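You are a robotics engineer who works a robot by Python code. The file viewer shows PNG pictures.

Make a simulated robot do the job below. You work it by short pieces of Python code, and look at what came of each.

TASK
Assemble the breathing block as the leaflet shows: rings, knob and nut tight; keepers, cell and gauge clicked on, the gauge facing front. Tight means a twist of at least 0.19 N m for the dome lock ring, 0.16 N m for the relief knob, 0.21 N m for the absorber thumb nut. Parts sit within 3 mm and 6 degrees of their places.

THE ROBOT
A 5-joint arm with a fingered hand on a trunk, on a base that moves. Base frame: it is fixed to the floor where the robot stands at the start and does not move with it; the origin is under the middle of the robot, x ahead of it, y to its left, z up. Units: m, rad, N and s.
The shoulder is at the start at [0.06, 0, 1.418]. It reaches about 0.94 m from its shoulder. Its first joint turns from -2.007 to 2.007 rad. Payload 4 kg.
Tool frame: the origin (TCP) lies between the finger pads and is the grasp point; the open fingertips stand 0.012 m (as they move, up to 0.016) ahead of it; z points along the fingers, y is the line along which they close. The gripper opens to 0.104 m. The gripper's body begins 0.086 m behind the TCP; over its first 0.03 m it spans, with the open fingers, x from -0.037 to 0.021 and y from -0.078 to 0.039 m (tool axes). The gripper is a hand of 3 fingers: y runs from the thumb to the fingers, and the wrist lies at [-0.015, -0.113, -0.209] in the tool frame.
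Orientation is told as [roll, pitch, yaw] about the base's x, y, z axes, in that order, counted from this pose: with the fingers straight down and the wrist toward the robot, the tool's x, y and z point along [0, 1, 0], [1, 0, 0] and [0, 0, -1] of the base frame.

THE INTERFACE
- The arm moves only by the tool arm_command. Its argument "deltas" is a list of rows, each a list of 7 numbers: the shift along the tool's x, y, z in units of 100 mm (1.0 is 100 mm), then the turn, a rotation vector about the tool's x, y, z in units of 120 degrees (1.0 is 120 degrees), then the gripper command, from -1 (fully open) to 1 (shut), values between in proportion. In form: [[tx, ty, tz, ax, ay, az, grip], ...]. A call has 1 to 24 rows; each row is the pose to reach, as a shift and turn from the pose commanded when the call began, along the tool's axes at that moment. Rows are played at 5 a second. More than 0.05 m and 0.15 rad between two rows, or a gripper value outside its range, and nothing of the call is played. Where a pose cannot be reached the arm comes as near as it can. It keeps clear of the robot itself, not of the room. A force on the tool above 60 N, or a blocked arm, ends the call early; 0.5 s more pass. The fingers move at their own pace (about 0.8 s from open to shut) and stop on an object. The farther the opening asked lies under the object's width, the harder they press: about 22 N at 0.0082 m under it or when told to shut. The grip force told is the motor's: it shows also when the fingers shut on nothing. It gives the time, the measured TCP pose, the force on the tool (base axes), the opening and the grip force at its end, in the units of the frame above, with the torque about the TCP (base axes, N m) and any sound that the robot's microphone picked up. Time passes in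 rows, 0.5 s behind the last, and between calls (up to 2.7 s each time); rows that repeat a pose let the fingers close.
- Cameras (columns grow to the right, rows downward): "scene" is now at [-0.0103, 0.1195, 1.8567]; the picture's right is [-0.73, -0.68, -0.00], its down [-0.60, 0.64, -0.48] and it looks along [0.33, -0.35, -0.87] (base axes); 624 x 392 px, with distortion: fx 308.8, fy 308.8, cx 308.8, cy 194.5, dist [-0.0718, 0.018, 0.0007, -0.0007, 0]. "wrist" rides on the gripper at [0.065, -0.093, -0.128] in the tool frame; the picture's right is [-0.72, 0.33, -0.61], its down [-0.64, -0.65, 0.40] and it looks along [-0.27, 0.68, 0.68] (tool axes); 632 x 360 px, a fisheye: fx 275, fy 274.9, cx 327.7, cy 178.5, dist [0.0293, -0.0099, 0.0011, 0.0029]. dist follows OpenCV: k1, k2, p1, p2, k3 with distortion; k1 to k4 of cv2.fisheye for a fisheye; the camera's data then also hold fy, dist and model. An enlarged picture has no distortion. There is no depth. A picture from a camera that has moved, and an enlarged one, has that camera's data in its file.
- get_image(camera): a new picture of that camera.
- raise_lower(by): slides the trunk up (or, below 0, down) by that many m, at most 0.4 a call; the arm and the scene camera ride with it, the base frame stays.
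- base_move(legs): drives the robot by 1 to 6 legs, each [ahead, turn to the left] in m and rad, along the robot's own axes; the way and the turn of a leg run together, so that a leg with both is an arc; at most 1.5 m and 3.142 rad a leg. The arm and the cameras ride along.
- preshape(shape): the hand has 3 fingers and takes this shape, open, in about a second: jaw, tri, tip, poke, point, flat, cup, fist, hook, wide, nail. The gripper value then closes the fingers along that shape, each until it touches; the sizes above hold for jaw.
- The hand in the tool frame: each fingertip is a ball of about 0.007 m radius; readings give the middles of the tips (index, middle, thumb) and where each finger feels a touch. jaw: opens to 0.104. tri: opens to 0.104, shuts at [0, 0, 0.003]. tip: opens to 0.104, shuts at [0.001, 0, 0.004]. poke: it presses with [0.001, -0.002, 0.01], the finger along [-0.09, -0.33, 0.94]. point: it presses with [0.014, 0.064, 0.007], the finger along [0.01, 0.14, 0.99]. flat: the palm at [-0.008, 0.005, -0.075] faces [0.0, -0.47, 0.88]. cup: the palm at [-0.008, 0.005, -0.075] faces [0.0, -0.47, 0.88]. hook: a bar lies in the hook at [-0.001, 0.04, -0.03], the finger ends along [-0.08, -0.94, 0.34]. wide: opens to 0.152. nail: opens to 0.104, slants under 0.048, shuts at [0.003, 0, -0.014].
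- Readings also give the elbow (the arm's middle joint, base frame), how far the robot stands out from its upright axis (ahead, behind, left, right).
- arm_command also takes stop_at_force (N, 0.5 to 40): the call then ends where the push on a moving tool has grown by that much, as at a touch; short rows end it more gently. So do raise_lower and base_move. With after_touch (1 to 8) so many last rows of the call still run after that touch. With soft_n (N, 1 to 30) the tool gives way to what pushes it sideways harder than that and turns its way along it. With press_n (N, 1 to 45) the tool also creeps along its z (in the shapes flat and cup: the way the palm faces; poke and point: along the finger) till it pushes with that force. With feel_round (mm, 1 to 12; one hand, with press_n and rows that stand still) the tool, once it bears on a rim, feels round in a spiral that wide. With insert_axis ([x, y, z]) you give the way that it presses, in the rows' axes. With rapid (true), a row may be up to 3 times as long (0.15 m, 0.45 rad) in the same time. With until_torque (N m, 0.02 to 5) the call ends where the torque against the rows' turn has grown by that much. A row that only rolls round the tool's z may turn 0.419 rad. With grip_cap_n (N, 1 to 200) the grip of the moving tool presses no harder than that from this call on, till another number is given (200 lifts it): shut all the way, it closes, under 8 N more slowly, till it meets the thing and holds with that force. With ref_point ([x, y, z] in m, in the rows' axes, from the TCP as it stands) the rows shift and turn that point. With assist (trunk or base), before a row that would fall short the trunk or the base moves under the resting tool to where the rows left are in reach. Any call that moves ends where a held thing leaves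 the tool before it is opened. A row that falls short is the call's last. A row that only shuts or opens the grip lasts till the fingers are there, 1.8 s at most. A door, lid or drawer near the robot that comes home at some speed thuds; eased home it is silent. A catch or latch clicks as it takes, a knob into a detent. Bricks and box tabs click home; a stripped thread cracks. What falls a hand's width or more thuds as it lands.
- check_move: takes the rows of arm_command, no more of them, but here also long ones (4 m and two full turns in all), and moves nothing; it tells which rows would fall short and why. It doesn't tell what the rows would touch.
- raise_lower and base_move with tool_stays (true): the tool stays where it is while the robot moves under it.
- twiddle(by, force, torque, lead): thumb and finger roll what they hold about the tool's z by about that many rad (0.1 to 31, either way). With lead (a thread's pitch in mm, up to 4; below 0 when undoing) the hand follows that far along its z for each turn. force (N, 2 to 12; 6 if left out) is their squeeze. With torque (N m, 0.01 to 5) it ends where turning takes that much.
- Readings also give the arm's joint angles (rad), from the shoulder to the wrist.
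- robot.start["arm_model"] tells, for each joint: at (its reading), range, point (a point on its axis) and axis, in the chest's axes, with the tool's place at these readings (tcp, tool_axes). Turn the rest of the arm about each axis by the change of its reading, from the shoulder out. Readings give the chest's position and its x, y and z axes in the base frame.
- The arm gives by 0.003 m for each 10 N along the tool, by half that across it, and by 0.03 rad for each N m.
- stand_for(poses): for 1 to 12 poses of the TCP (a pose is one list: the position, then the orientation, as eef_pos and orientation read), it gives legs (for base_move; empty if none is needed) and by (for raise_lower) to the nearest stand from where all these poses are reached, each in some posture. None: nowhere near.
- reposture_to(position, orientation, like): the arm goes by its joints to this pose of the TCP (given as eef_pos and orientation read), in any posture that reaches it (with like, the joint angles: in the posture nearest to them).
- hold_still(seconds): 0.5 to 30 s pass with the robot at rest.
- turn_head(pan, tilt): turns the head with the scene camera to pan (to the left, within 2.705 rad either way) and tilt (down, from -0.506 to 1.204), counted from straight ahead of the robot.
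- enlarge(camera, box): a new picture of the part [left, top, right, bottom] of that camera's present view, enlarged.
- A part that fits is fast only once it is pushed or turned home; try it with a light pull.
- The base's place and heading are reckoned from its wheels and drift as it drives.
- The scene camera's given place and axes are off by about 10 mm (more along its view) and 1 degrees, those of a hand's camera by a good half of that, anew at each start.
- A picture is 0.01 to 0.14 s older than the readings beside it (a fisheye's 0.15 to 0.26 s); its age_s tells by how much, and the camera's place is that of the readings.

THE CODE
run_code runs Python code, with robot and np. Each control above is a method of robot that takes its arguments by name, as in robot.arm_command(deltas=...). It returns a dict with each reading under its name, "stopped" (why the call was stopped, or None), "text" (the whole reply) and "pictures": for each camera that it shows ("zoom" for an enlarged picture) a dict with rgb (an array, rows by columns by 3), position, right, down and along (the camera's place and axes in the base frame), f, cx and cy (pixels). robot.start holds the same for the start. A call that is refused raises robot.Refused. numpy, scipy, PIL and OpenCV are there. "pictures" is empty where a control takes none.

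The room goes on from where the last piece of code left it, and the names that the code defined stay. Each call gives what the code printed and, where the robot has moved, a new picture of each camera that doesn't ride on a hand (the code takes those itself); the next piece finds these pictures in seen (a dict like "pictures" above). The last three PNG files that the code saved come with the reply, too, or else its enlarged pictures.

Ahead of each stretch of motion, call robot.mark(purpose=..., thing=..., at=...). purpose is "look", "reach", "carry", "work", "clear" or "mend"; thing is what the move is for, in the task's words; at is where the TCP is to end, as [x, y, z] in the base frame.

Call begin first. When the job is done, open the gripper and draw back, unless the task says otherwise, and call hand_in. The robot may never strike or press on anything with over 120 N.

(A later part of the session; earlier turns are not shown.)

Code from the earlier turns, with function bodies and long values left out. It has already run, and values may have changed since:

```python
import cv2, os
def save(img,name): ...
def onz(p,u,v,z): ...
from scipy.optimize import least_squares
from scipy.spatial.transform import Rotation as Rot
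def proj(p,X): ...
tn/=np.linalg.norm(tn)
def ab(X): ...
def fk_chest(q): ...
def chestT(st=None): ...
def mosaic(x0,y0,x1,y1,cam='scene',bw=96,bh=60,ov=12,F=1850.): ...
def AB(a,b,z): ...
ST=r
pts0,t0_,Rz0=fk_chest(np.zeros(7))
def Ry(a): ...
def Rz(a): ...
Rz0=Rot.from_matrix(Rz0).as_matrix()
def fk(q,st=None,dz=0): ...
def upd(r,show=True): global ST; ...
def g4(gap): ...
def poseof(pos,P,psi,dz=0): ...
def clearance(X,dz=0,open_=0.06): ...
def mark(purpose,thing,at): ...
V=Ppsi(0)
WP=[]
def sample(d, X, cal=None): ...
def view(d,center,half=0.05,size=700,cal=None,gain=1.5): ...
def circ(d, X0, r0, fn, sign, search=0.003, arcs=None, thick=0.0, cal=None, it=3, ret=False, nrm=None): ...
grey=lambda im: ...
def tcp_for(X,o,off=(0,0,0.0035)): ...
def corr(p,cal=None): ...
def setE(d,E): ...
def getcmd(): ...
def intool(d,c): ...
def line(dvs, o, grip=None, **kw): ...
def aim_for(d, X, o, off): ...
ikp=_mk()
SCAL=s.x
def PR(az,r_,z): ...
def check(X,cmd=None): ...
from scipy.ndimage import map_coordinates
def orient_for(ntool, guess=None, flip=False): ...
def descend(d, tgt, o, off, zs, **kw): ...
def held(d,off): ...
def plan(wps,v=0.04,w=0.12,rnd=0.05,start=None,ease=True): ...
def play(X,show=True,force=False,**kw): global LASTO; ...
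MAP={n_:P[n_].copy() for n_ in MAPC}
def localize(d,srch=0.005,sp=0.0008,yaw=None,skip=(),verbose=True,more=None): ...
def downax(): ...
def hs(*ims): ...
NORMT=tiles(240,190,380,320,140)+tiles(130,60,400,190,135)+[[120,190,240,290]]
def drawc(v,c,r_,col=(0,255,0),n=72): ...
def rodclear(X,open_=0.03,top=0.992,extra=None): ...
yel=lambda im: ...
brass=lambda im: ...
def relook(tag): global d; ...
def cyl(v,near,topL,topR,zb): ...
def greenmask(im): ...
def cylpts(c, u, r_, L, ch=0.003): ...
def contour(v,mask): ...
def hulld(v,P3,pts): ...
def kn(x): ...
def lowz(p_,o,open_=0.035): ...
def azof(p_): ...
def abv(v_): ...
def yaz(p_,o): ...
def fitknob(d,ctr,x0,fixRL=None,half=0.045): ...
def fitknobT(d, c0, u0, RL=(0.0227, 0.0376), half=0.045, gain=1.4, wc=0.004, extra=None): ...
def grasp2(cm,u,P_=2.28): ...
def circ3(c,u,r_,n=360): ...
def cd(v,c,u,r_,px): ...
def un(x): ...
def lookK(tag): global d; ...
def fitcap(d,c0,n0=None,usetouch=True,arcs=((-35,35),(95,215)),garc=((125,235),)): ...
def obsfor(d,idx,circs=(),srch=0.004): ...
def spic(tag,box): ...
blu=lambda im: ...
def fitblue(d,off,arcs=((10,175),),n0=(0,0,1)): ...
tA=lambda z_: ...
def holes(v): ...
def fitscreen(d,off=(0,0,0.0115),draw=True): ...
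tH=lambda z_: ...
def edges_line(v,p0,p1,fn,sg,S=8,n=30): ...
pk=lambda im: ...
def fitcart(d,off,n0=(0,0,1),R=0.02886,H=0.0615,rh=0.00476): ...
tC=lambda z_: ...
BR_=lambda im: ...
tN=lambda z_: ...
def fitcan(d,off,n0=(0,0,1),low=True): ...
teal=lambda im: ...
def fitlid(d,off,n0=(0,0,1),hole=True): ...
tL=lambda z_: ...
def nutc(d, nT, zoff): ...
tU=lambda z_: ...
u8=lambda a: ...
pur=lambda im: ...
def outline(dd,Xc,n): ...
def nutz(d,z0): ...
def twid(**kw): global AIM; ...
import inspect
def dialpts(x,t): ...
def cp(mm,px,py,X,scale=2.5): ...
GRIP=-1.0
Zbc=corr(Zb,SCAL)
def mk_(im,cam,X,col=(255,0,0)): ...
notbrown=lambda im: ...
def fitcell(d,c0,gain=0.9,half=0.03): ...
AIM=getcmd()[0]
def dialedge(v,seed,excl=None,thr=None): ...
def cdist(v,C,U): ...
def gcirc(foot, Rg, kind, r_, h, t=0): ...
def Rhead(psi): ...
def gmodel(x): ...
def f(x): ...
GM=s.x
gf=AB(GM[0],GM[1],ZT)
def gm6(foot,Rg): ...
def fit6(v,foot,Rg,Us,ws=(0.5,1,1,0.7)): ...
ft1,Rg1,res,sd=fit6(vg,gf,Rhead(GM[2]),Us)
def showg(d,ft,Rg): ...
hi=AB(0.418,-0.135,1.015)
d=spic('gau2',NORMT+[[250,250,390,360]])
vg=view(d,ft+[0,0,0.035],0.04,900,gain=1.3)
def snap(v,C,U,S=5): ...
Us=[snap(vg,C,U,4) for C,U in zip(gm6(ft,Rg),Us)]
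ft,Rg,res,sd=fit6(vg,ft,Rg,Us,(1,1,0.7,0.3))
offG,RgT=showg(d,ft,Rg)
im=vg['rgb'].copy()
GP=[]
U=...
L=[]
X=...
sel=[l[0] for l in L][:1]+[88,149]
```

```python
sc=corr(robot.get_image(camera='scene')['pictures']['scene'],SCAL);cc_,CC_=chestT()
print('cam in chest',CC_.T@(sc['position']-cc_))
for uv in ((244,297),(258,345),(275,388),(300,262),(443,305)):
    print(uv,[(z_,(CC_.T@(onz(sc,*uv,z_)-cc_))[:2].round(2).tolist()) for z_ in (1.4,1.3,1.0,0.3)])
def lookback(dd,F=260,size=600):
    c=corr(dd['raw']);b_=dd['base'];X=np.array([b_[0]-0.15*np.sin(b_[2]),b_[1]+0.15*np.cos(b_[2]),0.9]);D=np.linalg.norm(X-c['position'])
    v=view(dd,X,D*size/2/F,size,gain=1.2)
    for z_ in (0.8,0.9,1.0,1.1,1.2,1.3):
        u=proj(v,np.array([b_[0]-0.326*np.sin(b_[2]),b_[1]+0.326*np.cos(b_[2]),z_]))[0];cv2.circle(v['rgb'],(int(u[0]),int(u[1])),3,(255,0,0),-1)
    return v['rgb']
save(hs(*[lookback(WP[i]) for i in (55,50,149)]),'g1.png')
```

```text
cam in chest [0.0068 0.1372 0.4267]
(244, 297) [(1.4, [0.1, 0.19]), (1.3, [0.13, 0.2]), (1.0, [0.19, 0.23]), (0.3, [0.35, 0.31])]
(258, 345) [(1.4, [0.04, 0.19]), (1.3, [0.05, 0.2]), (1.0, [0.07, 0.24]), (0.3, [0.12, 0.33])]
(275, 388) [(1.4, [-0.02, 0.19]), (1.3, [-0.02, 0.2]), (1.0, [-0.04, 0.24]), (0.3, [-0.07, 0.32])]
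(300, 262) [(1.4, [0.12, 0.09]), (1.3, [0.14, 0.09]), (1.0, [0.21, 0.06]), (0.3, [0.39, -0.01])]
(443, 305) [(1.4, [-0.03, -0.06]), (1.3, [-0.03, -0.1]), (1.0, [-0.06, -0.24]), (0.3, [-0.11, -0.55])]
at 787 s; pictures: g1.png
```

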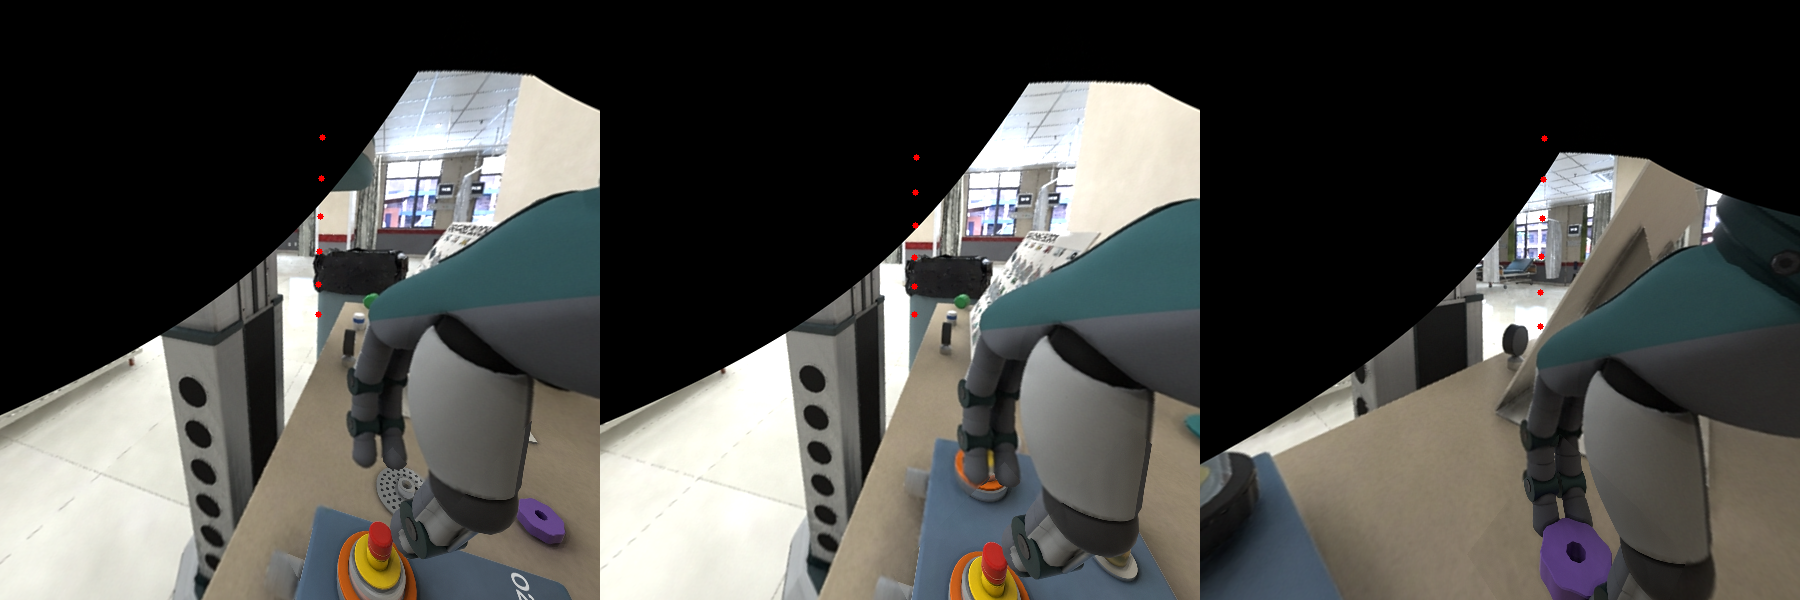

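```python
E1=[ab(onz(Zbc,u/1.4,v_/1.4,0.8705)) for u,v_ in ((80,470),(630,221),(270,741),(560,621))]
print(np.round(E1,4),[np.degrees(np.arctan2(E1[i+1][0]-E1[i][0],-(E1[i+1][1]-E1[i][1]))) for i in (0,2)])
gp=ab(onz(Zbc,430/1.4,353/1.4,0.8873))-(ab(onz(Zbc,257/1.4,432/1.4,0.8873))-ab(MAP['o2port']));print('gauge port',gp)
oG=orient_for(RgT[:,2]);print(oG)
th0=np.arctan2(tn[1],tn[0]);bx=ST['robot x, y, heading'];c0_=ab(np.array([bx[0],bx[1],0]))[:2];h0=bx[2]-th0;print(c0_,np.degrees(h0))
def after(legs):
    c=c0_.copy();h=h0
    for L_,t in legs:
        for i in range(100): c+=L_/100*np.array([np.cos(h+t/200),np.sin(h+t/200)]);h+=t/100
    return c,h
def headat(c,h,X):
    st=dict(ST);hb=h+th0;st['chest position']=AB(c[0],c[1],1.42);st['chest axes']=Rz(hb).T
    q,ok=ikp(X,*oG,st=st);R_=Rz(hb)@Rz(-q[0])@Ry(oG[0])@Rz(oG[1])@Rz0;f_=abv(R_@RgT[:,0]);return np.degrees(np.arctan2(-f_[1],-f_[0])),q,ok
XG=AB(gp[0]+0.003+0.004,gp[1]-0.001,0.93)
for L2 in (0.30,0.32,0.34,0.36):
    c,h=after([(0.15,-1.45),(L2,0)]);print(L2,c,np.degrees(h),headat(c,h,XG))
```

```text
[[ 0.5784 -0.4416  0.8705]
 [ 0.581  -0.7501  0.8705]
 [ 0.4201 -0.4426  0.8705]
 [ 0.4121 -0.5888  0.8705]] [np.float64(0.47109367556363974), np.float64(-3.135301191334053)]
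gauge port [ 0.5477 -0.6095  0.8873]
(np.float64(2.473681009491039), np.float64(-0.03834113168488485))
[ 0.0368 -0.144 ] -2.3523968741527645
0.3 [ 0.1595 -0.5382] -85.43127716812198 (np.float64(-4.912060836754539), array([-1.4239,  1.2599,  0.    ,  2.1611,  0.    , -0.9474, -0.0383]), np.True_)
0.32 [ 0.1611 -0.5581] -85.43127716812198 (np.float64(-1.9913779239064395), array([-1.4749,  1.2609,  0.    ,  2.1653,  0.    , -0.9524, -0.0383]), np.True_)
0.34 [ 0.1627 -0.5781] -85.43127716812198 (np.float64(0.95287470335328), array([-1.5262,  1.2613,  0.    ,  2.1669,  0.    , -0.9545, -0.0383]), np.True_)
0.36 [ 0.1643 -0.598 ] -85.43127716812198 (np.float64(3.905284100634447), array([-1.5778,  1.2611,  0.    ,  2.1661,  0.    , -0.9535, -0.0383]), np.True_)
at 787 s; pictures: none, as the robot has not moved
```

```python
from scipy.optimize import brentq
L2=brentq(lambda L:headat(*after([(0.11,-1.48),(L,0)]),XG)[0]-0.5,0.2,0.5);c,h=after([(0.11,-1.48),(L2,0)]);print(L2,c,np.degrees(h),headat(c,h,XG))
mark('carry','gauge',XG)
r=upd(robot.base_move(legs=[[0.11,-1.48],[float(L2),0.0]]));print(r['robot x, y, heading'],r['chest position'],r['fingertips'])
AIM=getcmd()[0];bx=ST['robot x, y, heading'];c0_=ab(np.array([bx[0],bx[1],0]))[:2];h0=bx[2]-th0;print(ab(AIM),c0_,np.degrees(h0),headat(c0_,h0,XG))
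```

```text
0.3617912670954498 [ 0.1259 -0.576 ] -87.1501505535145 (np.float64(0.4999999999999073), array([-1.5483,  1.2463,  0.    ,  2.0703,  0.    , -0.843 , -0.0383]), np.True_)
t 792.8 ab [ 0.1784 -0.9454  1.0157] o [0.002, 0.0, -1.673] F [0.6, 0.3, -0.4] T [0.02, 0.0, -0.01] gap 0.0126 gf 16.1 stop None {'touch': [[0.0067, 0.0071, 0.0035], [-0.0103, 0.007, 0.0053], [-0.0019, -0.0132, 0.0029]]}
[0.0311, -0.5839, -1.684] [0.03, -0.5816, 1.4208] [[0.0078, 0.0111, 0.0028], [-0.0088, 0.0108, 0.0055], [-0.0017, -0.0174, 0.0029]]
[ 0.1778 -0.9441  1.0155] [ 0.1351 -0.5689] -86.1761223017922 (np.float64(-0.4406712846199397), array([-1.5149,  1.2491,  0.    ,  2.0978,  0.    , -0.8732, -0.0383]), np.True_)
at 793 s; pictures: scene
```

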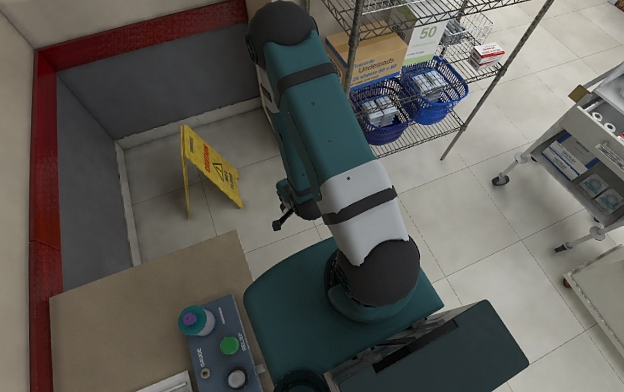

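```python
Zd=mosaic(165,285,275,392);Zdc=corr(Zd,SCAL);a_=Zd['rgb'].copy()
LM={'gport':AB(0.5477,-0.6095,0.8873),'nut':AB(0.521,-0.743,0.998),'knob':AB(0.4583,-0.653,0.9214),'out':AB(0.4626,-0.5659,0.927)}
for X in LM.values(): mk_(a_,Zdc,X)
save(cv2.resize(np.clip(a_*1.5,0,255).astype(np.uint8),None,fx=1.4,fy=1.4,interpolation=cv2.INTER_CUBIC),'g1.png');print(a_.shape)
```

```text
(684, 718, 3)
at 793 s; pictures: g1.png
```

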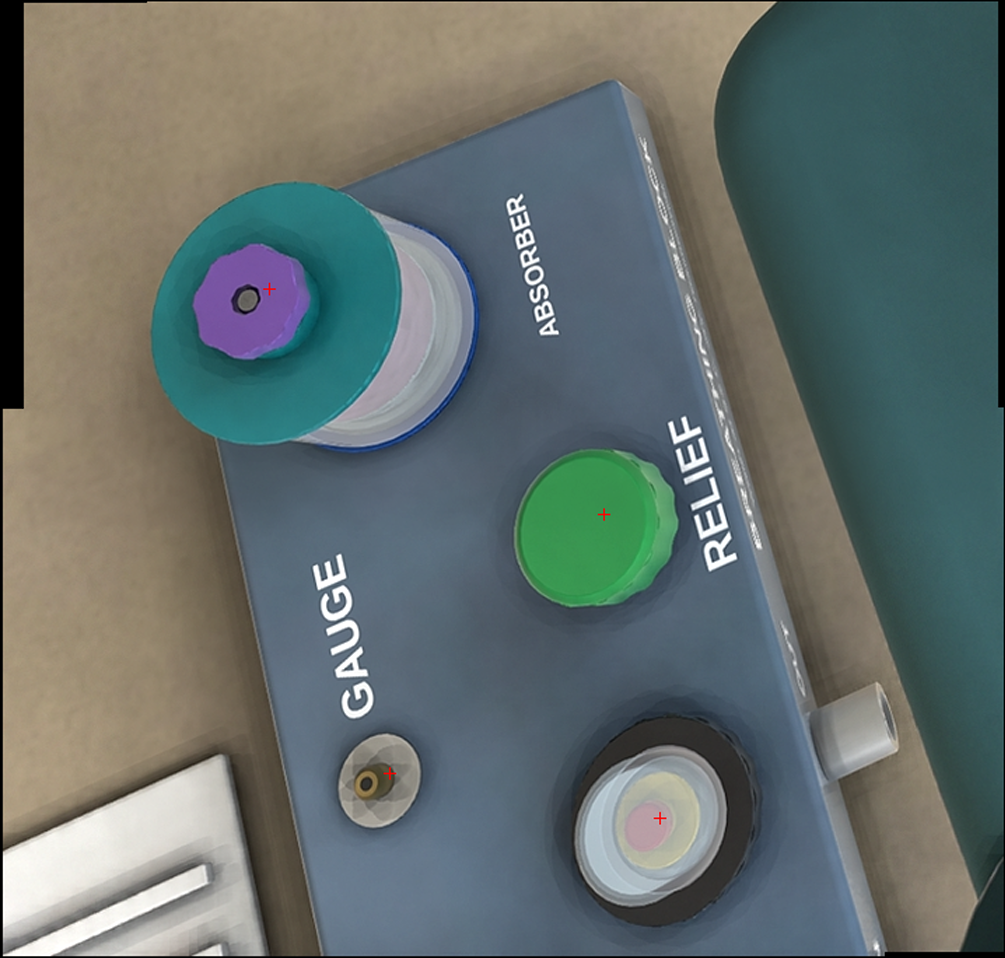

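```python
E1=[ab(onz(Zdc,u/1.4,v_/1.4,0.8705)) for u,v_ in ((325,950),(218,445),(868,945),(622,95))]
print(np.round(E1,4),[np.degrees(np.arctan2(E1[i+1][0]-E1[i][0],-(E1[i+1][1]-E1[i][1]))) for i in (0,2)])
for nm,(u,v_) in dict(gport=(366,783),nut=(246,299),knob=(583,526)).items(): print(nm,(ab(onz(Zdc,u/1.4,v_/1.4,LM[nm][2]))-ab(LM[nm])).round(4))
gpo=AB(0.5477+0.006,-0.6095+0.001,0.8873)
hv=tcp_for(gpo+[0,0,0.034],oG,offG)
X=plan([(PR(-45,0.325,1.025),V,1),(PR(-5,0.335,1.025),oG,1),(hv+[0,0,0.04],oG,1),(hv,oG,1)],v=0.04,w=0.12,rnd=0.05)
print(len(X),check(X),clearance(X,open_=0.015))
obs_={'abs':(AB(0.528,-0.742,0),0.038,0.998),'knob':(AB(0.465,-0.652,0),0.023,0.9214),'out':(AB(0.469,-0.565,0),0.0195,0.927),'cell':(AB(0.554,-0.515,0),0.015,0.911)}
for x in X:
    R_=poseof(x[:3],x[3],x[4])[0];f_=x[:3]+R_@offG
    print(ab(f_).round(3),{k_:(round(float(np.linalg.norm((f_-c_)[:2])-r_-0.0133),3),round(float(f_[2]-t_),3)) for k_,(c_,r_,t_) in obs_.items()})
print(rodclear(X,0.015,extra=np.array([AB(0.528+0.038*np.cos(t),-0.742+0.038*np.sin(t),0.969) for t in np.arange(0,6.28,0.3)]+[AB(0.528+0.016*np.cos(t),-0.742+0.016*np.sin(t),0.998) for t in np.arange(0,6.28,0.5)])))
```

```text
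[[ 0.5821 -0.5703  0.8705]
 [ 0.5846 -0.7268  0.8705]
 [ 0.4228 -0.5081  0.8705]
 [ 0.4268 -0.7874  0.8705]] [np.float64(0.9443954321130354), np.float64(0.8204809132691491)]
gport [ 0.0073 -0.0001  0.    ]
nut [0.0069 0.0004 0.    ]
knob [0.0068 0.0009 0.    ]
Traceback (most recent call last):
  File "code312", line 7, in <module>
    print(len(X),check(X),clearance(X,open_=0.015))
                          ~~~~~~~~~^^^^^^^^^^^^^^^
  File "code21", line 57, in clearance
    for nm,(a,b,r_) in capsules(q,dz,open_).items():
                       ~~~~~~~~^^^^^^^^^^^^
  File "code21", line 48, in capsules
    p,R,(s,e,w)=fk(q,dz=dz)
                ~~^^^^^^^^^
  File "code20", line 12, in fk
    e=s+A@Ry(q[1])@U;w=e+A@Ry(q[1]+q[3])@Fv;B=A@Ry(q[1]+q[3]+q[5])@Rz(q[6])
        ~~~~~~~~~~^~
ValueError: matmul: Input operand 1 has a mismatch in its core dimension 0, with gufunc signature (n?,k),(k,m?)->(n?,m?) (size 8 is different from 3)
at 793 s; pictures: scene
```

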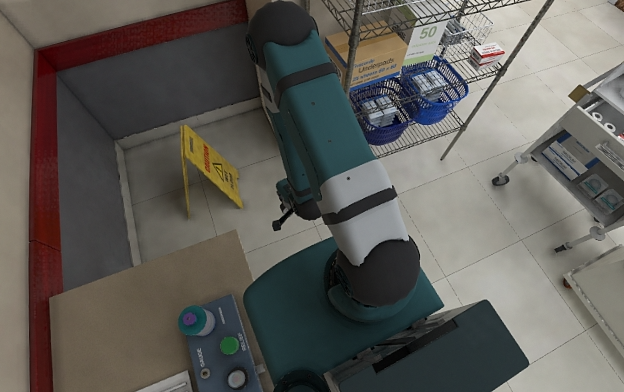

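```python
_p=fk_chest(np.zeros(7))[0];U=_p[3]-_p[1];U[1]=0
print(U,fk(np.array(ST['joint angles']))[0],ST['eef_pos'],inspect.getclosurevars(ikp).globals.keys(),inspect.getclosurevars(ikp).nonlocals.keys())
print(len(X),check(X),clearance(X,open_=0.015))
obs_={'abs':(AB(0.528,-0.742,0),0.038,0.998),'knob':(AB(0.465,-0.652,0),0.023,0.9214),'out':(AB(0.469,-0.565,0),0.0195,0.927),'cell':(AB(0.554,-0.515,0),0.015,0.911)}
for x in X:
    R_=poseof(x[:3],x[3],x[4])[0];f_=x[:3]+R_@offG
    print(ab(f_).round(3),{k_:(round(float(np.linalg.norm((f_-c_)[:2])-r_-0.0133),3),round(float(f_[2]-t_),3)) for k_,(c_,r_,t_) in obs_.items()})
print(rodclear(X,0.015,extra=np.array([AB(0.528+0.038*np.cos(t),-0.742+0.038*np.sin(t),0.969) for t in np.arange(0,6.28,0.3)]+[AB(0.528+0.016*np.cos(t),-0.742+0.016*np.sin(t),0.998) for t in np.arange(0,6.28,0.5)])))
```

```text
Traceback (most recent call last):
  File "code314", line 1, in <module>
    _p=fk_chest(np.zeros(7))[0];U=_p[3]-_p[1];U[1]=0
       ~~~~~~~~^^^^^^^^^^^^^
  File "code9", line 8, in fk_chest
    pts.append(R@PT[i]+t)
               ~^~~~~~
ValueError: matmul: Input operand 1 has a mismatch in its core dimension 0, with gufunc signature (n?,k),(k,m?)->(n?,m?) (size 4 is different from 3)
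at 793 s; pictures: none, as the robot has not moved
```

```python
print(pts0 if 'pts0' in globals() else None)
cv_=inspect.getclosurevars(ikp);print(cv_.globals.keys(),{k_:v_ for k_,v_ in cv_.nonlocals.items()})
```

```text
[[ 0.06    0.0001 -0.0999]
 [ 0.06    0.0001  0.0001]
 [ 0.0601  0.0002  0.1019]
 [ 0.0974  0.0001  0.3395]
 [ 0.06    0.0001  0.453 ]
 [ 0.0601  0.0001  0.6941]
 [ 0.0601  0.0001  0.7642]]
dict_keys(['Ry', 'IDX', 'chestT', 'Rz', 'np']) {'H_': array([0.0352, 0.0151, 0.2354]), 'S_': array([0.06, 0.  , 0.  ]), 'a1_': np.float64(0.1098173011557275), 'a2_': np.float64(-0.1049347822456083), 'hi_': array([1.9548, 2.7053, 0.    , 2.5656, 0.    , 2.0071, 3.002 ]), 'l1': np.float64(0.34144671558068224), 'l2': np.float64(0.35659698480440694), 'lo': array([-1.9548, -0.3142,  0.    ,  0.0349,  0.    , -2.0071, -3.002 ])}
at 793 s; pictures: none, as the robot has not moved
```

```python
U=pts0[3]-pts0[1];U[1]=0
print(U,np.linalg.norm(U),fk(np.array(ST['joint angles']))[0],ST['eef_pos'])
print(len(X),check(X),clearance(X,open_=0.015))
obs_={'abs':(AB(0.528,-0.742,0),0.038,0.998),'knob':(AB(0.465,-0.652,0),0.023,0.9214),'out':(AB(0.469,-0.565,0),0.0195,0.927),'cell':(AB(0.554,-0.515,0),0.015,0.911)}
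for x in X:
    R_=poseof(x[:3],x[3],x[4])[0];f_=x[:3]+R_@offG
    print(ab(f_).round(3),{k_:(round(float(np.linalg.norm((f_-c_)[:2])-r_-0.0133),3),round(float(f_[2]-t_),3)) for k_,(c_,r_,t_) in obs_.items()})
print(rodclear(X,0.015,extra=np.array([AB(0.528+0.038*np.cos(t),-0.742+0.038*np.sin(t),0.969) for t in np.arange(0,6.28,0.3)]+[AB(0.528+0.016*np.cos(t),-0.742+0.016*np.sin(t),0.998) for t in np.arange(0,6.28,0.5)])))
```

```text
[0.0374 0.     0.3394] 0.34144671558068224 [ 0.0055 -0.9616  1.0158] [0.0063, -0.9621, 1.0157]
16 would fall short: row 8, 9, 10, 11, 12, 13, 14, 15, 16 (row 8: the arm would meet the robot's body; short by 0.037 m and 0.122 rad; another posture of the arm reaches the last pose; with assist the robot looks for a place from which the rows are in reach) {'upper': 0.538, 'fore': 0.372, 'hand': 0.326, 'cam': 0.303, 'fing': 0.343, 'thumb': 0.352}
[ 0.198 -0.93   0.963] {'abs': (0.329, -0.035), 'knob': (0.35, 0.042), 'out': (0.422, 0.036), 'cell': (0.519, 0.052)}
[ 0.231 -0.915  0.965] {'abs': (0.292, -0.033), 'knob': (0.315, 0.043), 'out': (0.39, 0.038), 'cell': (0.485, 0.054)}
[ 0.264 -0.899  0.967] {'abs': (0.256, -0.031), 'knob': (0.283, 0.045), 'out': (0.36, 0.04), 'cell': (0.453, 0.056)}
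[ 0.296 -0.884  0.968] {'abs': (0.221, -0.03), 'knob': (0.251, 0.047), 'out': (0.33, 0.041), 'cell': (0.422, 0.057)}
[ 0.329 -0.869  0.97 ] {'abs': (0.185, -0.028), 'knob': (0.22, 0.048), 'out': (0.302, 0.043), 'cell': (0.391, 0.059)}
[ 0.358 -0.848  0.971] {'abs': (0.149, -0.027), 'knob': (0.187, 0.05), 'out': (0.271, 0.044), 'cell': (0.358, 0.06)}
[ 0.381 -0.821  0.972] {'abs': (0.116, -0.026), 'knob': (0.152, 0.05), 'out': (0.238, 0.045), 'cell': (0.323, 0.061)}
[ 0.397 -0.79   0.972] {'abs': (0.088, -0.026), 'knob': (0.117, 0.05), 'out': (0.203, 0.045), 'cell': (0.288, 0.061)}
[ 0.413 -0.759  0.972] {'abs': (0.065, -0.026), 'knob': (0.083, 0.05), 'out': (0.169, 0.045), 'cell': (0.254, 0.061)}
[ 0.429 -0.729  0.972] {'abs': (0.048, -0.026), 'knob': (0.049, 0.05), 'out': (0.136, 0.045), 'cell': (0.219, 0.061)}
[ 0.446 -0.698  0.972] {'abs': (0.042, -0.026), 'knob': (0.013, 0.05), 'out': (0.102, 0.045), 'cell': (0.184, 0.061)}
[ 0.467 -0.667  0.971] {'abs': (0.045, -0.027), 'knob': (-0.022, 0.049), 'out': (0.069, 0.044), 'cell': (0.146, 0.06)}
[ 0.497 -0.641  0.968] {'abs': (0.055, -0.03), 'knob': (-0.003, 0.047), 'out': (0.048, 0.041), 'cell': (0.11, 0.057)}
[ 0.53  -0.621  0.963] {'abs': (0.069, -0.035), 'knob': (0.036, 0.041), 'out': (0.05, 0.036), 'cell': (0.081, 0.052)}
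[ 0.554 -0.609  0.939] {'abs': (0.085, -0.059), 'knob': (0.062, 0.018), 'out': (0.062, 0.012), 'cell': (0.065, 0.028)}
[ 0.554 -0.609  0.921] {'abs': (0.085, -0.077), 'knob': (0.062, -0.0), 'out': (0.062, -0.006), 'cell': (0.065, 0.01)}
{'upper': 0.464, 'fore': 0.168, 'hand': 0.079, 'cam': 0.184, 'fing': 0.042, 'thumb': 0.07}
at 793 s; pictures: scene
```

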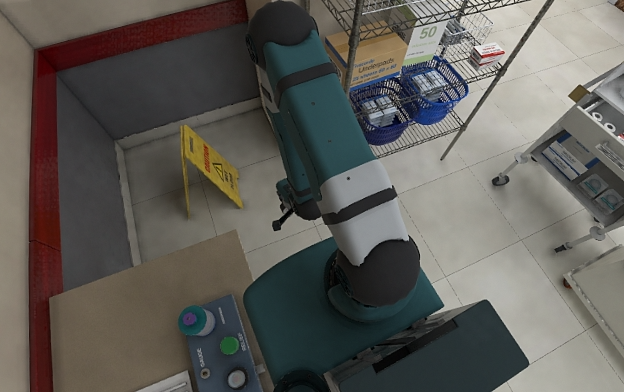

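```python
cmd=getcmd();fin=tcp_for(gpo-[0,0,0.018],oG,offG)
for r_,z_ in ((0.42,1.08),(0.45,1.08),(0.39,1.07),(0.36,1.03)):
    X=plan([(PR(-55,r_-0.02,z_),V,1),(PR(-20,r_,z_),oG,1),(np.r_[hv[:2],z_],oG,1),(hv,oG,1),(fin,oG,1)],v=0.04,w=0.12,rnd=0.04)
    print(r_,z_,len(X),check(X,cmd)[:330])
```

```text
0.42 1.08 20 every row is in reach
0.45 1.08 21 every row is in reach
0.39 1.07 19 would fall short: row 10, 11, 12, 13, 14, 15, 16, 17, 18, 19 (row 10: the arm would meet the robot's body; short by 0.016 m and 0.052 rad; another posture of the arm reaches the last pose; with assist the robot looks for a place from which the rows are in reach)
0.36 1.03 17 would fall short: row 8, 9, 10, 11, 12, 13, 14, 15, 16, 17 (row 8: the arm would meet the robot's body; short by 0.012 m and 0.035 rad; another posture of the arm reaches the last pose; with assist the robot looks for a place from which the rows are in reach)
at 793 s; pictures: scene
```

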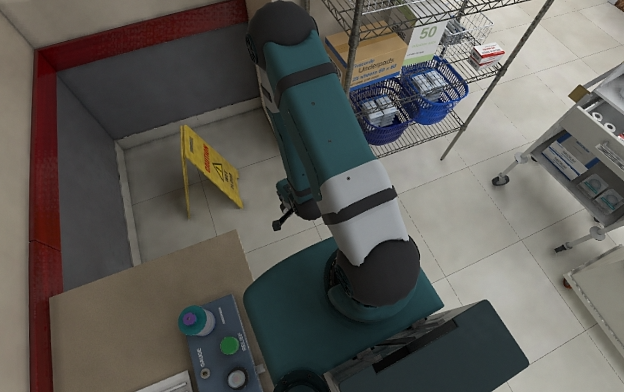

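```python
for da in (-0.005,-0.012,-0.02):
    X=plan([(PR(-55,0.42,1.085),V,1),(PR(-20,0.435,1.085),oG,1),(np.r_[hv[:2],1.085],oG,1),(hv,oG,1),(fin+tn*da,oG,1)],v=0.04,w=0.12,rnd=0.04);print(da,check(X,cmd)[:150])
X=plan([(PR(-55,0.41,1.085),V,1),(PR(-22,0.435,1.087),oG,1),(np.r_[hv[:2],1.087],oG,1),(hv,oG,1)],v=0.04,w=0.12,rnd=0.04)
for x in X[7:]:
    R_=poseof(x[:3],x[3],x[4])[0];f_=x[:3]+R_@offG
    print(ab(f_).round(3),{k_:(round(float(np.linalg.norm((f_-c_)[:2])-r_-0.0133),3),round(float(f_[2]-t_),3)) for k_,(c_,r_,t_) in obs_.items() if k_=='abs'})
cl=rodclear(X,0.015,extra=np.array([AB(0.528+0.038*np.cos(t),-0.742+0.038*np.sin(t),0.969) for t in np.arange(0,6.28,0.3)]+[AB(0.528+0.016*np.cos(t),-0.742+0.016*np.sin(t),0.998) for t in np.arange(0,6.28,0.5)]));print(cl)
assert min(cl.values())>0.03
mark('carry','gauge',tcp_for(gpo-[0,0,0.014],oG,offG))
r=play(X)
d=spic('gau3',NORMT+[[250,250,390,360]])
d['E']=(np.eye(3),-AB(0.006,0.001,0))
v=view(d,AB(0.5477,-0.6095,0.8873)+[0,0,0.035],0.06,900,gain=1.3);drawc(v,AB(0.5477,-0.6095,0.8735),0.013,(255,0,0))
save(v['rgb'],'g1.png')
```

```text
-0.005 every row is in reach
-0.012 every row is in reach
-0.02 every row is in reach
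[ 0.44  -0.888  1.032] {'abs': (0.119, 0.034)}
[ 0.467 -0.86   1.033] {'abs': (0.081, 0.035)}
[ 0.495 -0.832  1.033] {'abs': (0.044, 0.035)}
[ 0.522 -0.803  1.033] {'abs': (0.01, 0.035)}
[ 0.538 -0.767  1.034] {'abs': (-0.024, 0.036)}
[ 0.543 -0.728  1.034] {'abs': (-0.031, 0.036)}
[ 0.547 -0.688  1.034] {'abs': (0.006, 0.036)}
[ 0.55  -0.649  1.034] {'abs': (0.045, 0.036)}
[ 0.553 -0.614  1.018] {'abs': (0.079, 0.02)}
[ 0.554 -0.609  0.979] {'abs': (0.085, -0.019)}
[ 0.554 -0.609  0.939] {'abs': (0.085, -0.059)}
[ 0.554 -0.609  0.921] {'abs': (0.085, -0.077)}
{'upper': 0.464, 'fore': 0.168, 'hand': 0.079, 'cam': 0.184, 'fing': 0.068, 'thumb': 0.072}
t 797.0 ab [ 0.5543 -0.6082  0.9758] o [-0.023, -0.019, -0.14] F [1.0, -0.9, -1.0] T [-0.04, 0.03, 0.01] gap 0.0122 gf 16.2 stop None {'touch': [[0.0081, 0.0073, 0.0026], [-0.0084, 0.0068, 0.0054], [-0.0002, -0.0134, 0.0035]], "joints allow a turn about the tool's z of": [0.0, 0.0]}
   meas-aim mm [-2.9 -0.   1.1]
at 797 s; pictures: scene, g1.png
```

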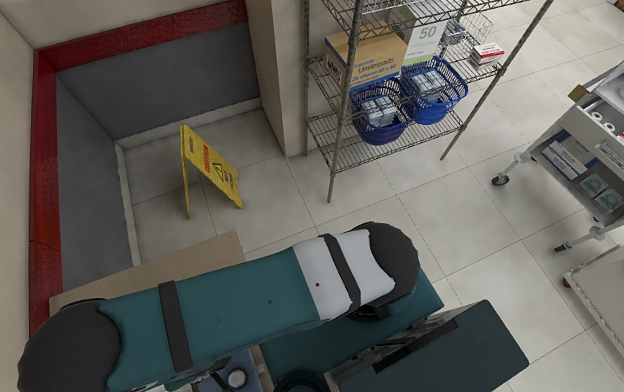

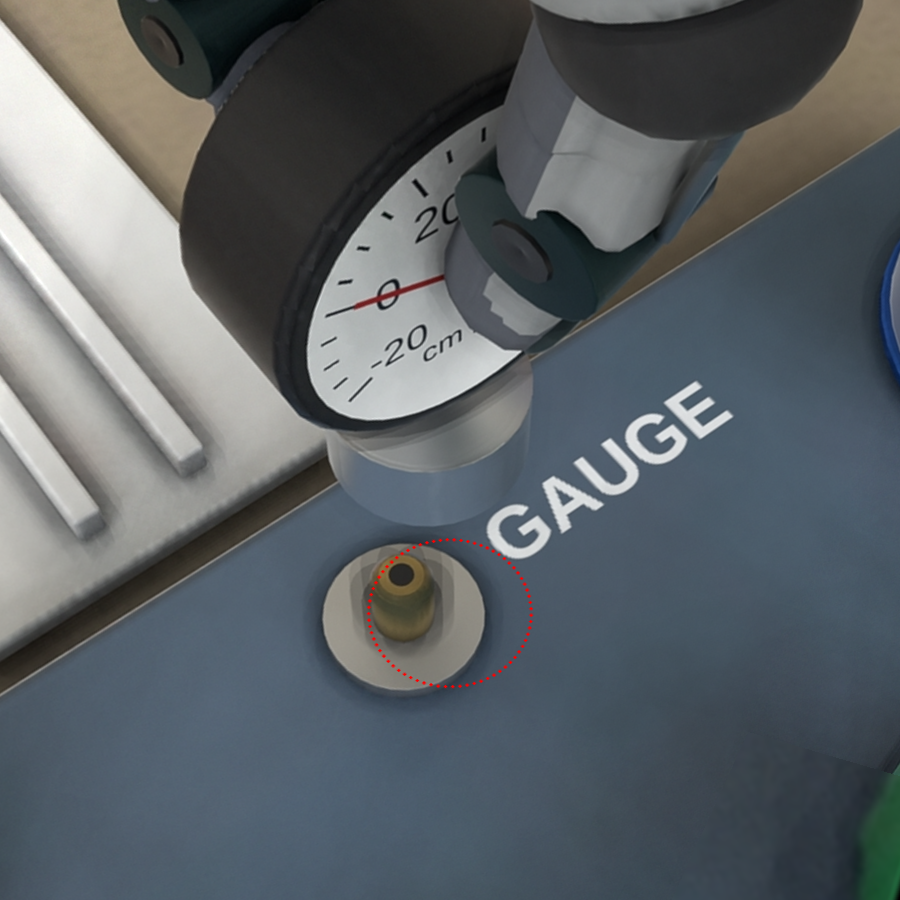

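```python
SK=('in','out','ah0','ah1','ah2','ah3','ah4','o2port')
setE(d,(np.eye(3),-AB(0.004,0.006,0)))
print(localize(d,srch=0.007,sp=0.01,yaw=0.03,skip=SK))
o1=circ(d,AB(0.5477,-0.6095,0.8735),0.013,blu,1,0.004);print(ab(o1['X']),o1['r'],o1['inl'])
o2=circ(d,np.r_[o1['X'][:2],0.8873],0.002,grey,1,0.0012);print(ab(o2['X']),o2['r'],o2['inl'])
def fitg(d,off,RT_):
    Re,te=d.get('E') or (np.eye(3),np.zeros(3));ft=held(d,off);Rg=Re@d['R']@RT_
    v=view(d,ft+[0,0,0.035],0.04,900,gain=1.3)
    for S in (12,6,3):
        Cs=gm6(ft,Rg);Us=[snap(v,C_,proj(v,C_)[ix],S) for C_,ix in zip(Cs,GP)]
        ft,Rg,res,sd=fit6(v,ft,Rg,Us,(1,1,0.7,0.3))
    print('res',round(res,2));o_=showg(d,ft,Rg)
    for C_,U_ in zip(gm6(ft,Rg),Us):
        for u in proj(v,C_)[::3]: cv2.circle(v['rgb'],(int(u[0]),int(u[1])),1,(255,0,0),-1)
        for u in U_: cv2.circle(v['rgb'],(int(u[0]),int(u[1])),2,(0,255,0),-1)
    return ft,Rg,o_[0],o_[1],v
ft,Rg,offG2,RgT2,v=fitg(d,offG,RgT);save(v['rgb'],'g1.png')
# block back edge in this picture
v0_=view(d,AB(0.58,-0.61,0.8705),0.07,900,gain=1.3);bs=np.linspace(-0.68,-0.56,25);ea=[]
for b_ in bs:
    as_=np.arange(0.574,0.586,0.0001);f_=blu(sample(d,np.array([AB(a,b_,0.8705) for a in as_])[None]))[0];g_=np.gradient(cv2.GaussianBlur(f_[None],(0,0),2)[0]);ea.append((as_[g_.argmin()],g_.min()))
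print(np.round(ea,4).T)
```

```text
pnp gau3 n 6 rot [ 0.2  0.1 -0.4] shift ab [-3.98 -6.96  0.12] res med/max 0.05 0.39
  used [2, 4, 5, 21, 22, 23]
[ 0.0002  0.0001 -0.0004 -0.0052 -0.0061  0.0001]
[ 0.5477 -0.6102  0.8735] 0.01294942563471043 1.0
[ 0.5477 -0.6102  0.8873] 0.0019509401443969932 1.0
res 0.33
foot [ 0.5468 -0.6151  0.9222] up [ 0.007 -0.005  1.   ] heading 0.34 | in tool [ 0.0014 -0.0047  0.0532] [-0.028  0.029 -0.999] [ 0.03  -0.999 -0.03 ]
[[ 0.5762  0.5762  0.5761  0.5752  0.5759  0.578   0.5777  0.5776  0.5833  0.5788  0.5803  0.5743  0.5758  0.5757  0.5756  0.5757  0.5757  0.5756  0.5756
   0.5755  0.5754  0.5755  0.5753  0.5754  0.5753]
 [-2.5409 -2.3224 -2.3573 -1.022  -2.0234 -0.2932 -0.3215 -0.2735 -0.2096 -0.3446 -0.3578 -0.391  -0.6572 -2.2993 -2.3894 -2.1515 -2.1131 -2.2103 -2.1687
  -2.1805 -2.2097 -1.9717 -2.1743 -1.8767 -1.8522]]
at 797 s; pictures: g1.png
```

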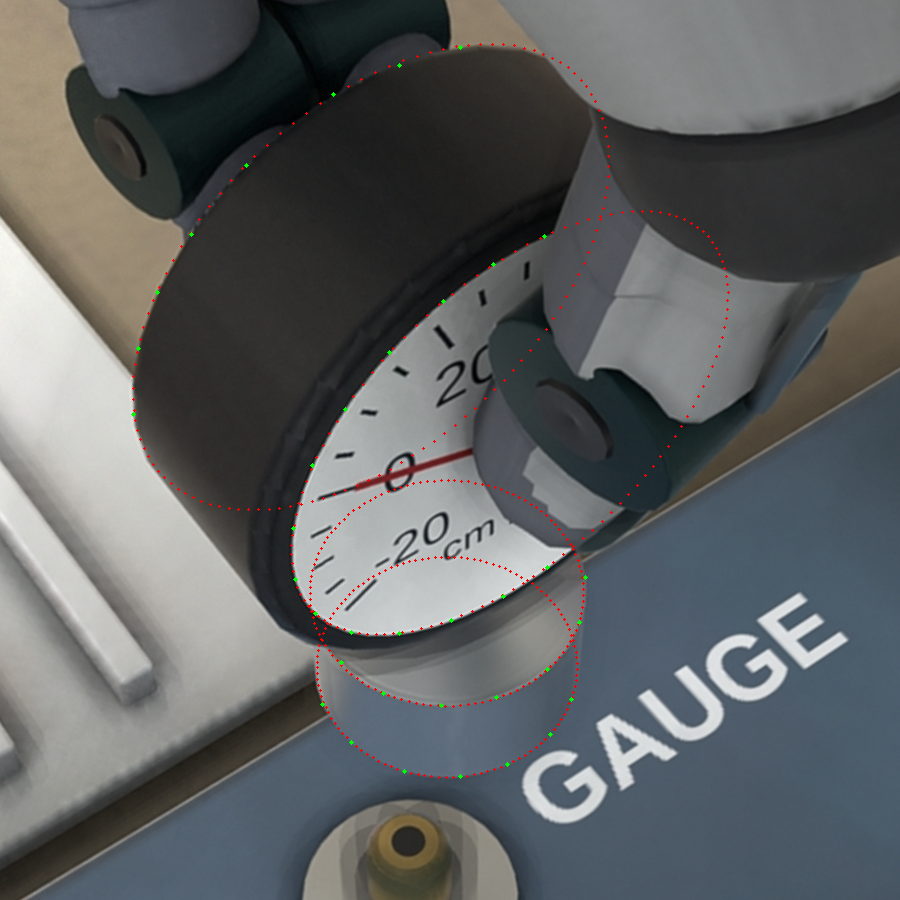

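```python
tgG=o1['X'].copy();offG,RgT=offG2,RgT2
r=descend(d,tgG,oG,offG,[0.910,0.898,0.891]);E_prev=d['E']
d=spic('gau4',NORMT+[[250,250,390,360]])
setE(d,E_prev);print(localize(d,srch=0.005,sp=0.01,yaw=0.03,skip=SK))
o1=circ(d,tgG,0.013,blu,1,0.002,arcs=[(110,250)]);print(ab(o1['X']),o1['r'],o1['inl'])
ft,Rg,offG2,RgT2,v=fitg(d,offG,RgT);save(v['rgb'],'g1.png')
```

```text
t 798.4 ab [ 0.5571 -0.6036  0.9433] o [-0.021, -0.023, -0.132] F [0.0, 0.0, -0.3] T [0.0, -0.01, 0.0] gap 0.0122 gf 16.5 stop None {'touch': [[0.0078, 0.0074, 0.0041], [-0.0081, 0.0064, 0.0051], [-0.0001, -0.0129, 0.0031]], "joints allow a turn about the tool's z of": [0.0, 0.0]}
   meas-aim mm [-1.  -0.5 -0.2]
pnp gau4 n 6 rot [ 0.1 -0.2 -1.7] shift ab [-4.46 -6.21 -1.26] res med/max 0.03 0.04
  used [1, 2, 4, 5, 21, 23]
[ 0.0001 -0.0002 -0.0017 -0.0055 -0.0053 -0.0013]
[ 0.5477 -0.6102  0.8735] 0.013022352903406911 1.0
res 0.37
foot [ 0.5485 -0.61    0.8893] up [ 0.007 -0.006  1.   ] heading 0.88 | in tool [ 0.0015 -0.0048  0.053 ] [-0.028  0.029 -0.999] [ 0.031 -0.999 -0.029]
at 799 s; pictures: scene, g1.png
```

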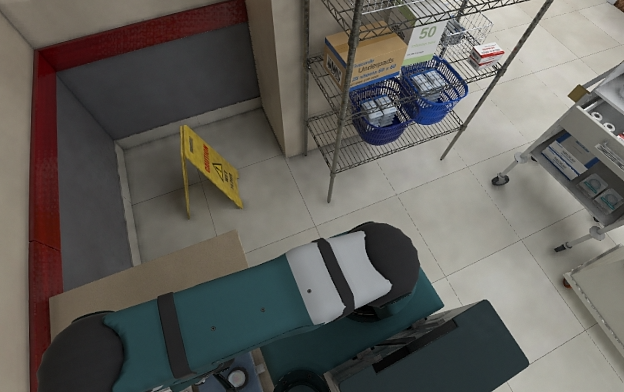

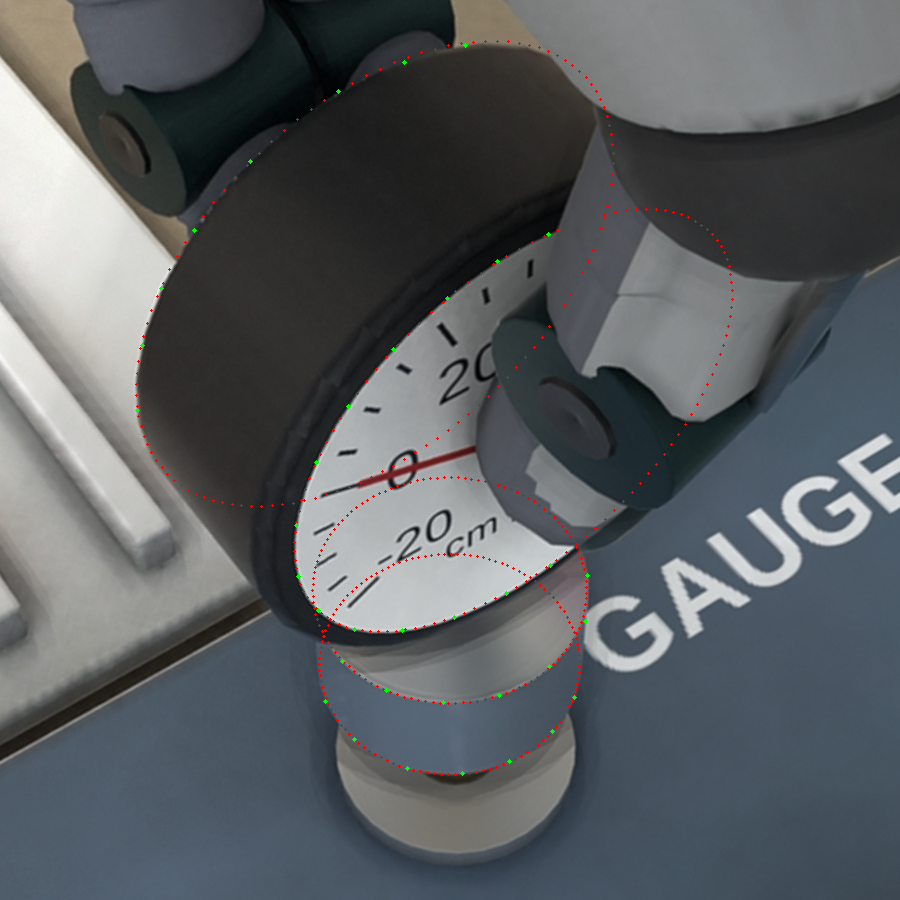

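```python
offG,RgT=offG2,RgT2
mark('work','gauge',aim_for(d,np.r_[tgG[:2],0.8735],oG,offG))
r=descend(d,tgG+tn*0.0002,oG,offG,[0.8875,0.885,0.882,0.879,0.876,0.8735],stop_at_force=5)
print(abv(r['force']),r.get('heard'))
```

```text
t 800.5 ab [ 0.5565 -0.6033  0.9281] o [-0.021, -0.02, -0.131] F [-0.9, 0.9, 2.4] T [0.02, 0.01, 0.0] gap 0.0123 gf 16.4 stop None {'touch': [[0.008, 0.0065, 0.0026], [-0.0077, 0.0072, 0.0042], [-0.0001, -0.0122, 0.0036]], "joints allow a turn about the tool's z of": [0.0, 0.0]}
   meas-aim mm [-1.  -0.2  0.4]
[-1.0465  0.7244  2.4   ] None
at 801 s; pictures: scene
```

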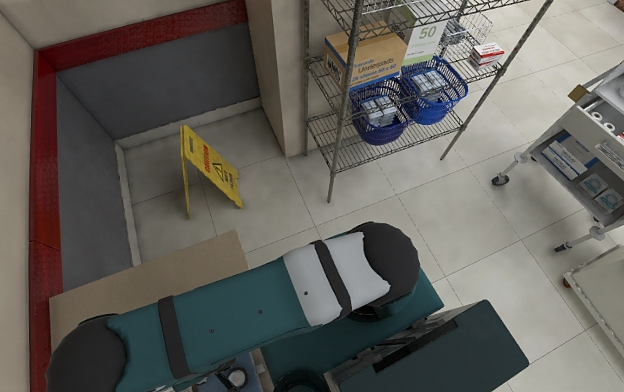

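```python
r=line([AB(-0.0003,0.0002,0)]*2,oG,press_n=14,insert_axis=downax())
AIM=getcmd()[0];print(r.get('heard'),ab(AIM),abv(r['force']))
```

```text
t 801.1 ab [ 0.5561 -0.6035  0.9264] o [-0.02, -0.022, -0.131] F [-1.9, 1.0, 6.5] T [0.03, 0.06, -0.02] gap 0.0125 gf 16.6 stop None {'touch': [[0.0079, 0.0055, 0.0036], [-0.0079, 0.0056, 0.0042], [-0.0009, -0.0137, 0.0021]], "joints allow a turn about the tool's z of": [0.0, 0.0], 'heard': 'snap'}
   meas-aim mm [-1.  -0.6 -1.3]
snap [ 0.5572 -0.6026  0.9229] [-2.0483  0.6438  6.5   ]
at 801 s; pictures: scene
```

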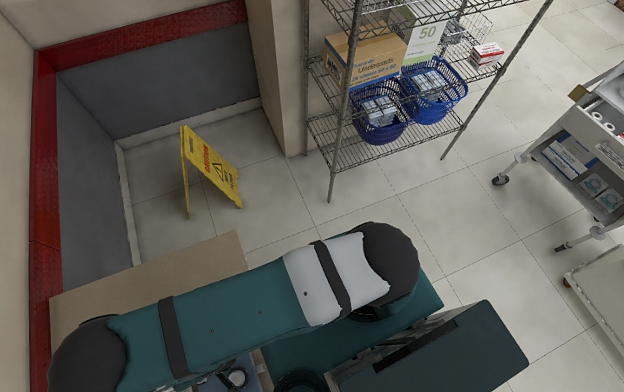

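```python
r=line([AB(-0.0003,0,0.003),AB(-0.0005,0,0.0055),AB(-0.0005,0,0.0055),AB(-0.0005,0,0.0055)],oG)
```

```text
t 802.0 ab [ 0.5562 -0.6039  0.9264] o [-0.022, -0.021, -0.132] F [-1.4, -0.1, -3.9] T [0.0, -0.04, -0.02] gap 0.0118 gf 16.4 stop None {'mean force': [-0.36, 0.0, -4.09], 'touch': [[0.0079, 0.007, 0.0029], [-0.0081, 0.0056, 0.0039], [-0.0007, -0.0134, 0.0023]], "joints allow a turn about the tool's z of": [0.0, 0.0]}
   meas-aim mm [-0.5 -1.3 -2. ]
at 802 s; pictures: scene
```

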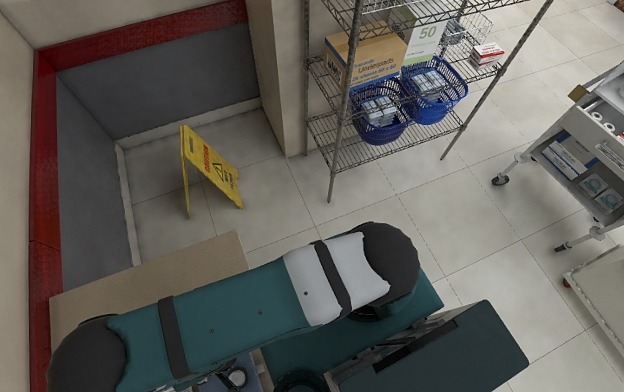

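```python
E_prev=d['E'];ftS=np.r_[tgG[:2],0.8735]
mark('clear','gauge',AIM+[0,0,0.07])
r=line([[0,0,-0.002]]*3,oG,grip=g4(0.055),grip_cap_n=200);print(r['fingertips'])
assert r['finger_gap']>0.045
X=plan([(AIM+[0,0,0.07],oG,GRIP)],v=0.025);r=play(X)
d=spic('gau5',NORMT+[[250,250,390,360]])
setE(d,E_prev);print(localize(d,srch=0.005,sp=0.01,yaw=0.03,skip=SK))
Re,te=d['E'];ft,Rg,_,_,v=fitg(d,intool(d,ftS),(Re@d['R']).T@Rhead(np.pi+0.012));save(v['rgb'],'g1.png')
```

```text
t 803.1 ab [ 0.5565 -0.604   0.9264] o [-0.019, -0.024, -0.13] F [0.2, 0.0, -0.8] T [-0.01, 0.03, 0.0] gap 0.0521 gf 0.0 stop None {'mean force': [-0.22, -0.21, -0.09], "joints allow a turn about the tool's z of": [0.0, 0.0]}
   meas-aim mm [-0.2 -1.3 -0. ]
[[0.0076, 0.034, 0.004], [-0.0091, 0.0327, 0.0035], [-0.0003, -0.0367, 0.003]]
t 804.2 ab [ 0.5539 -0.6033  0.9985] o [-0.025, -0.022, -0.126] F [0.6, 0.1, 0.5] T [-0.05, 0.01, -0.03] gap 0.0549 gf 0.1 stop None {"joints allow a turn about the tool's z of": [0.0, 0.0]}
   meas-aim mm [-2.8 -0.7  2.1]
pnp gau5 n 9 rot [-0.4 -0.3 -0.5] shift ab [-3.98 -7.13  0.02] res med/max 0.06 0.28
  used [1, 2, 5, 14, 15, 16, 21, 22, 23]
[-0.0004 -0.0003 -0.0005 -0.0052 -0.0063  0.    ]
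res 0.8
foot [ 0.5474 -0.6098  0.8739] up [-0.001 -0.013  1.   ] heading 0.66 | in tool [ 0.0034 -0.0064  0.1232] [-0.036  0.021 -0.999] [ 0.039 -0.999 -0.022]
at 805 s; pictures: scene, g1.png
```

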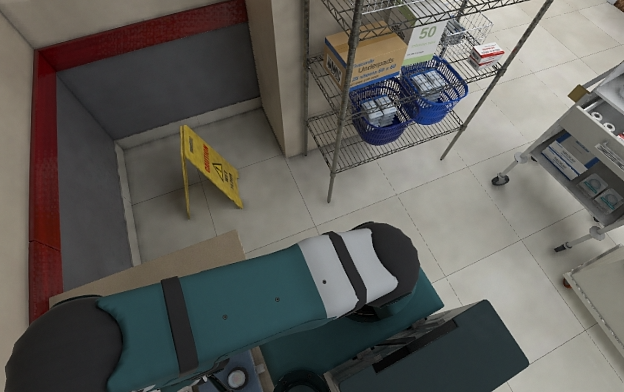

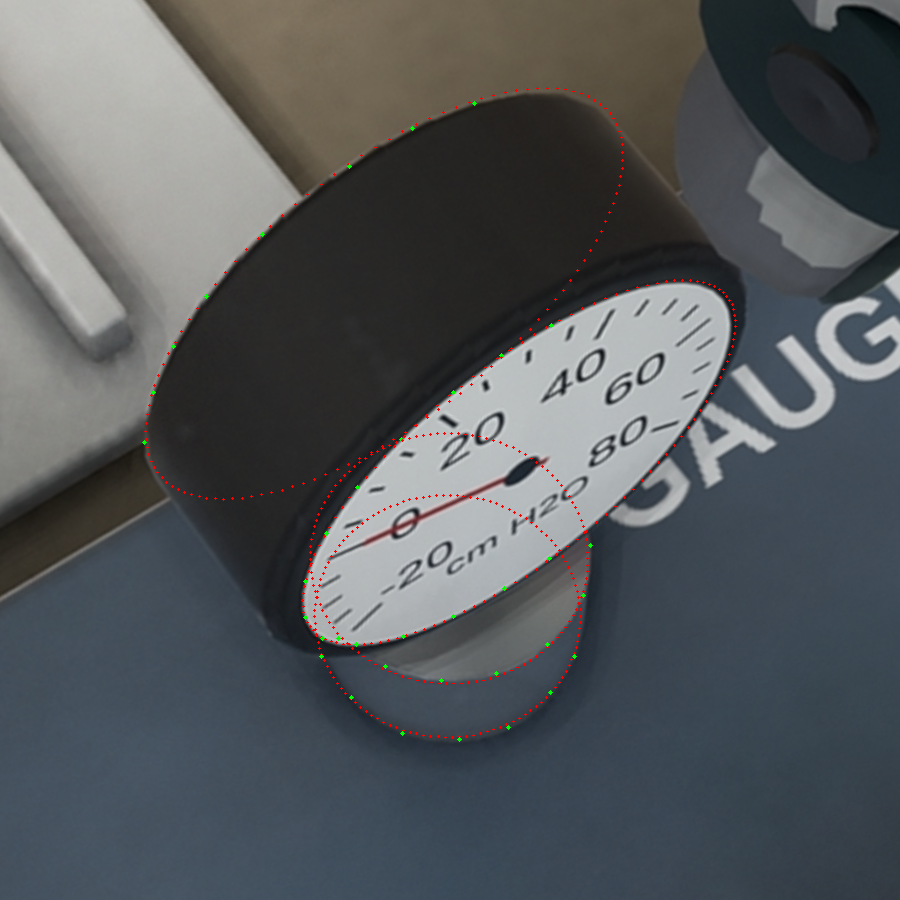

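```python
w_last=d['raw']['rgb'].copy()
end_=PR(-60,0.41,1.10)
X=plan([(np.r_[AIM[:2],1.10],V,g4(0.07)),(PR(-22,0.44,1.10),V,-1.0),(end_,V,-1.0)],v=0.04,w=0.12,rnd=0.04)
print(check(X),ab(end_))
mark('clear','breathing block',end_)
r=play(X)
mark('look','breathing block',end_)
upd(robot.turn_head(pan=1.2,tilt=1.2))
save(w_last,'g1.png')
```

```text
every row is in reach [ 0.3432 -0.9818  1.1   ]
t 808.2 ab [ 0.3437 -0.982   1.0989] o [0.002, -0.001, -1.265] F [-0.2, 0.7, 0.0] T [0.02, -0.03, 0.01] gap 0.0983 gf 0.1 stop None {"joints allow a turn about the tool's z of": [0.0, 0.0]}
   meas-aim mm [ 0.5 -0.3 -1.1]
t 810.3 ab [ 0.3429 -0.984   1.0994] o [0.0, -0.003, -1.263] F [-1.4, -1.1, -0.3] T [0.01, 0.0, 0.01] gap 0.0983 gf 0.0 stop None {}
at 810 s; pictures: scene, g1.png
```

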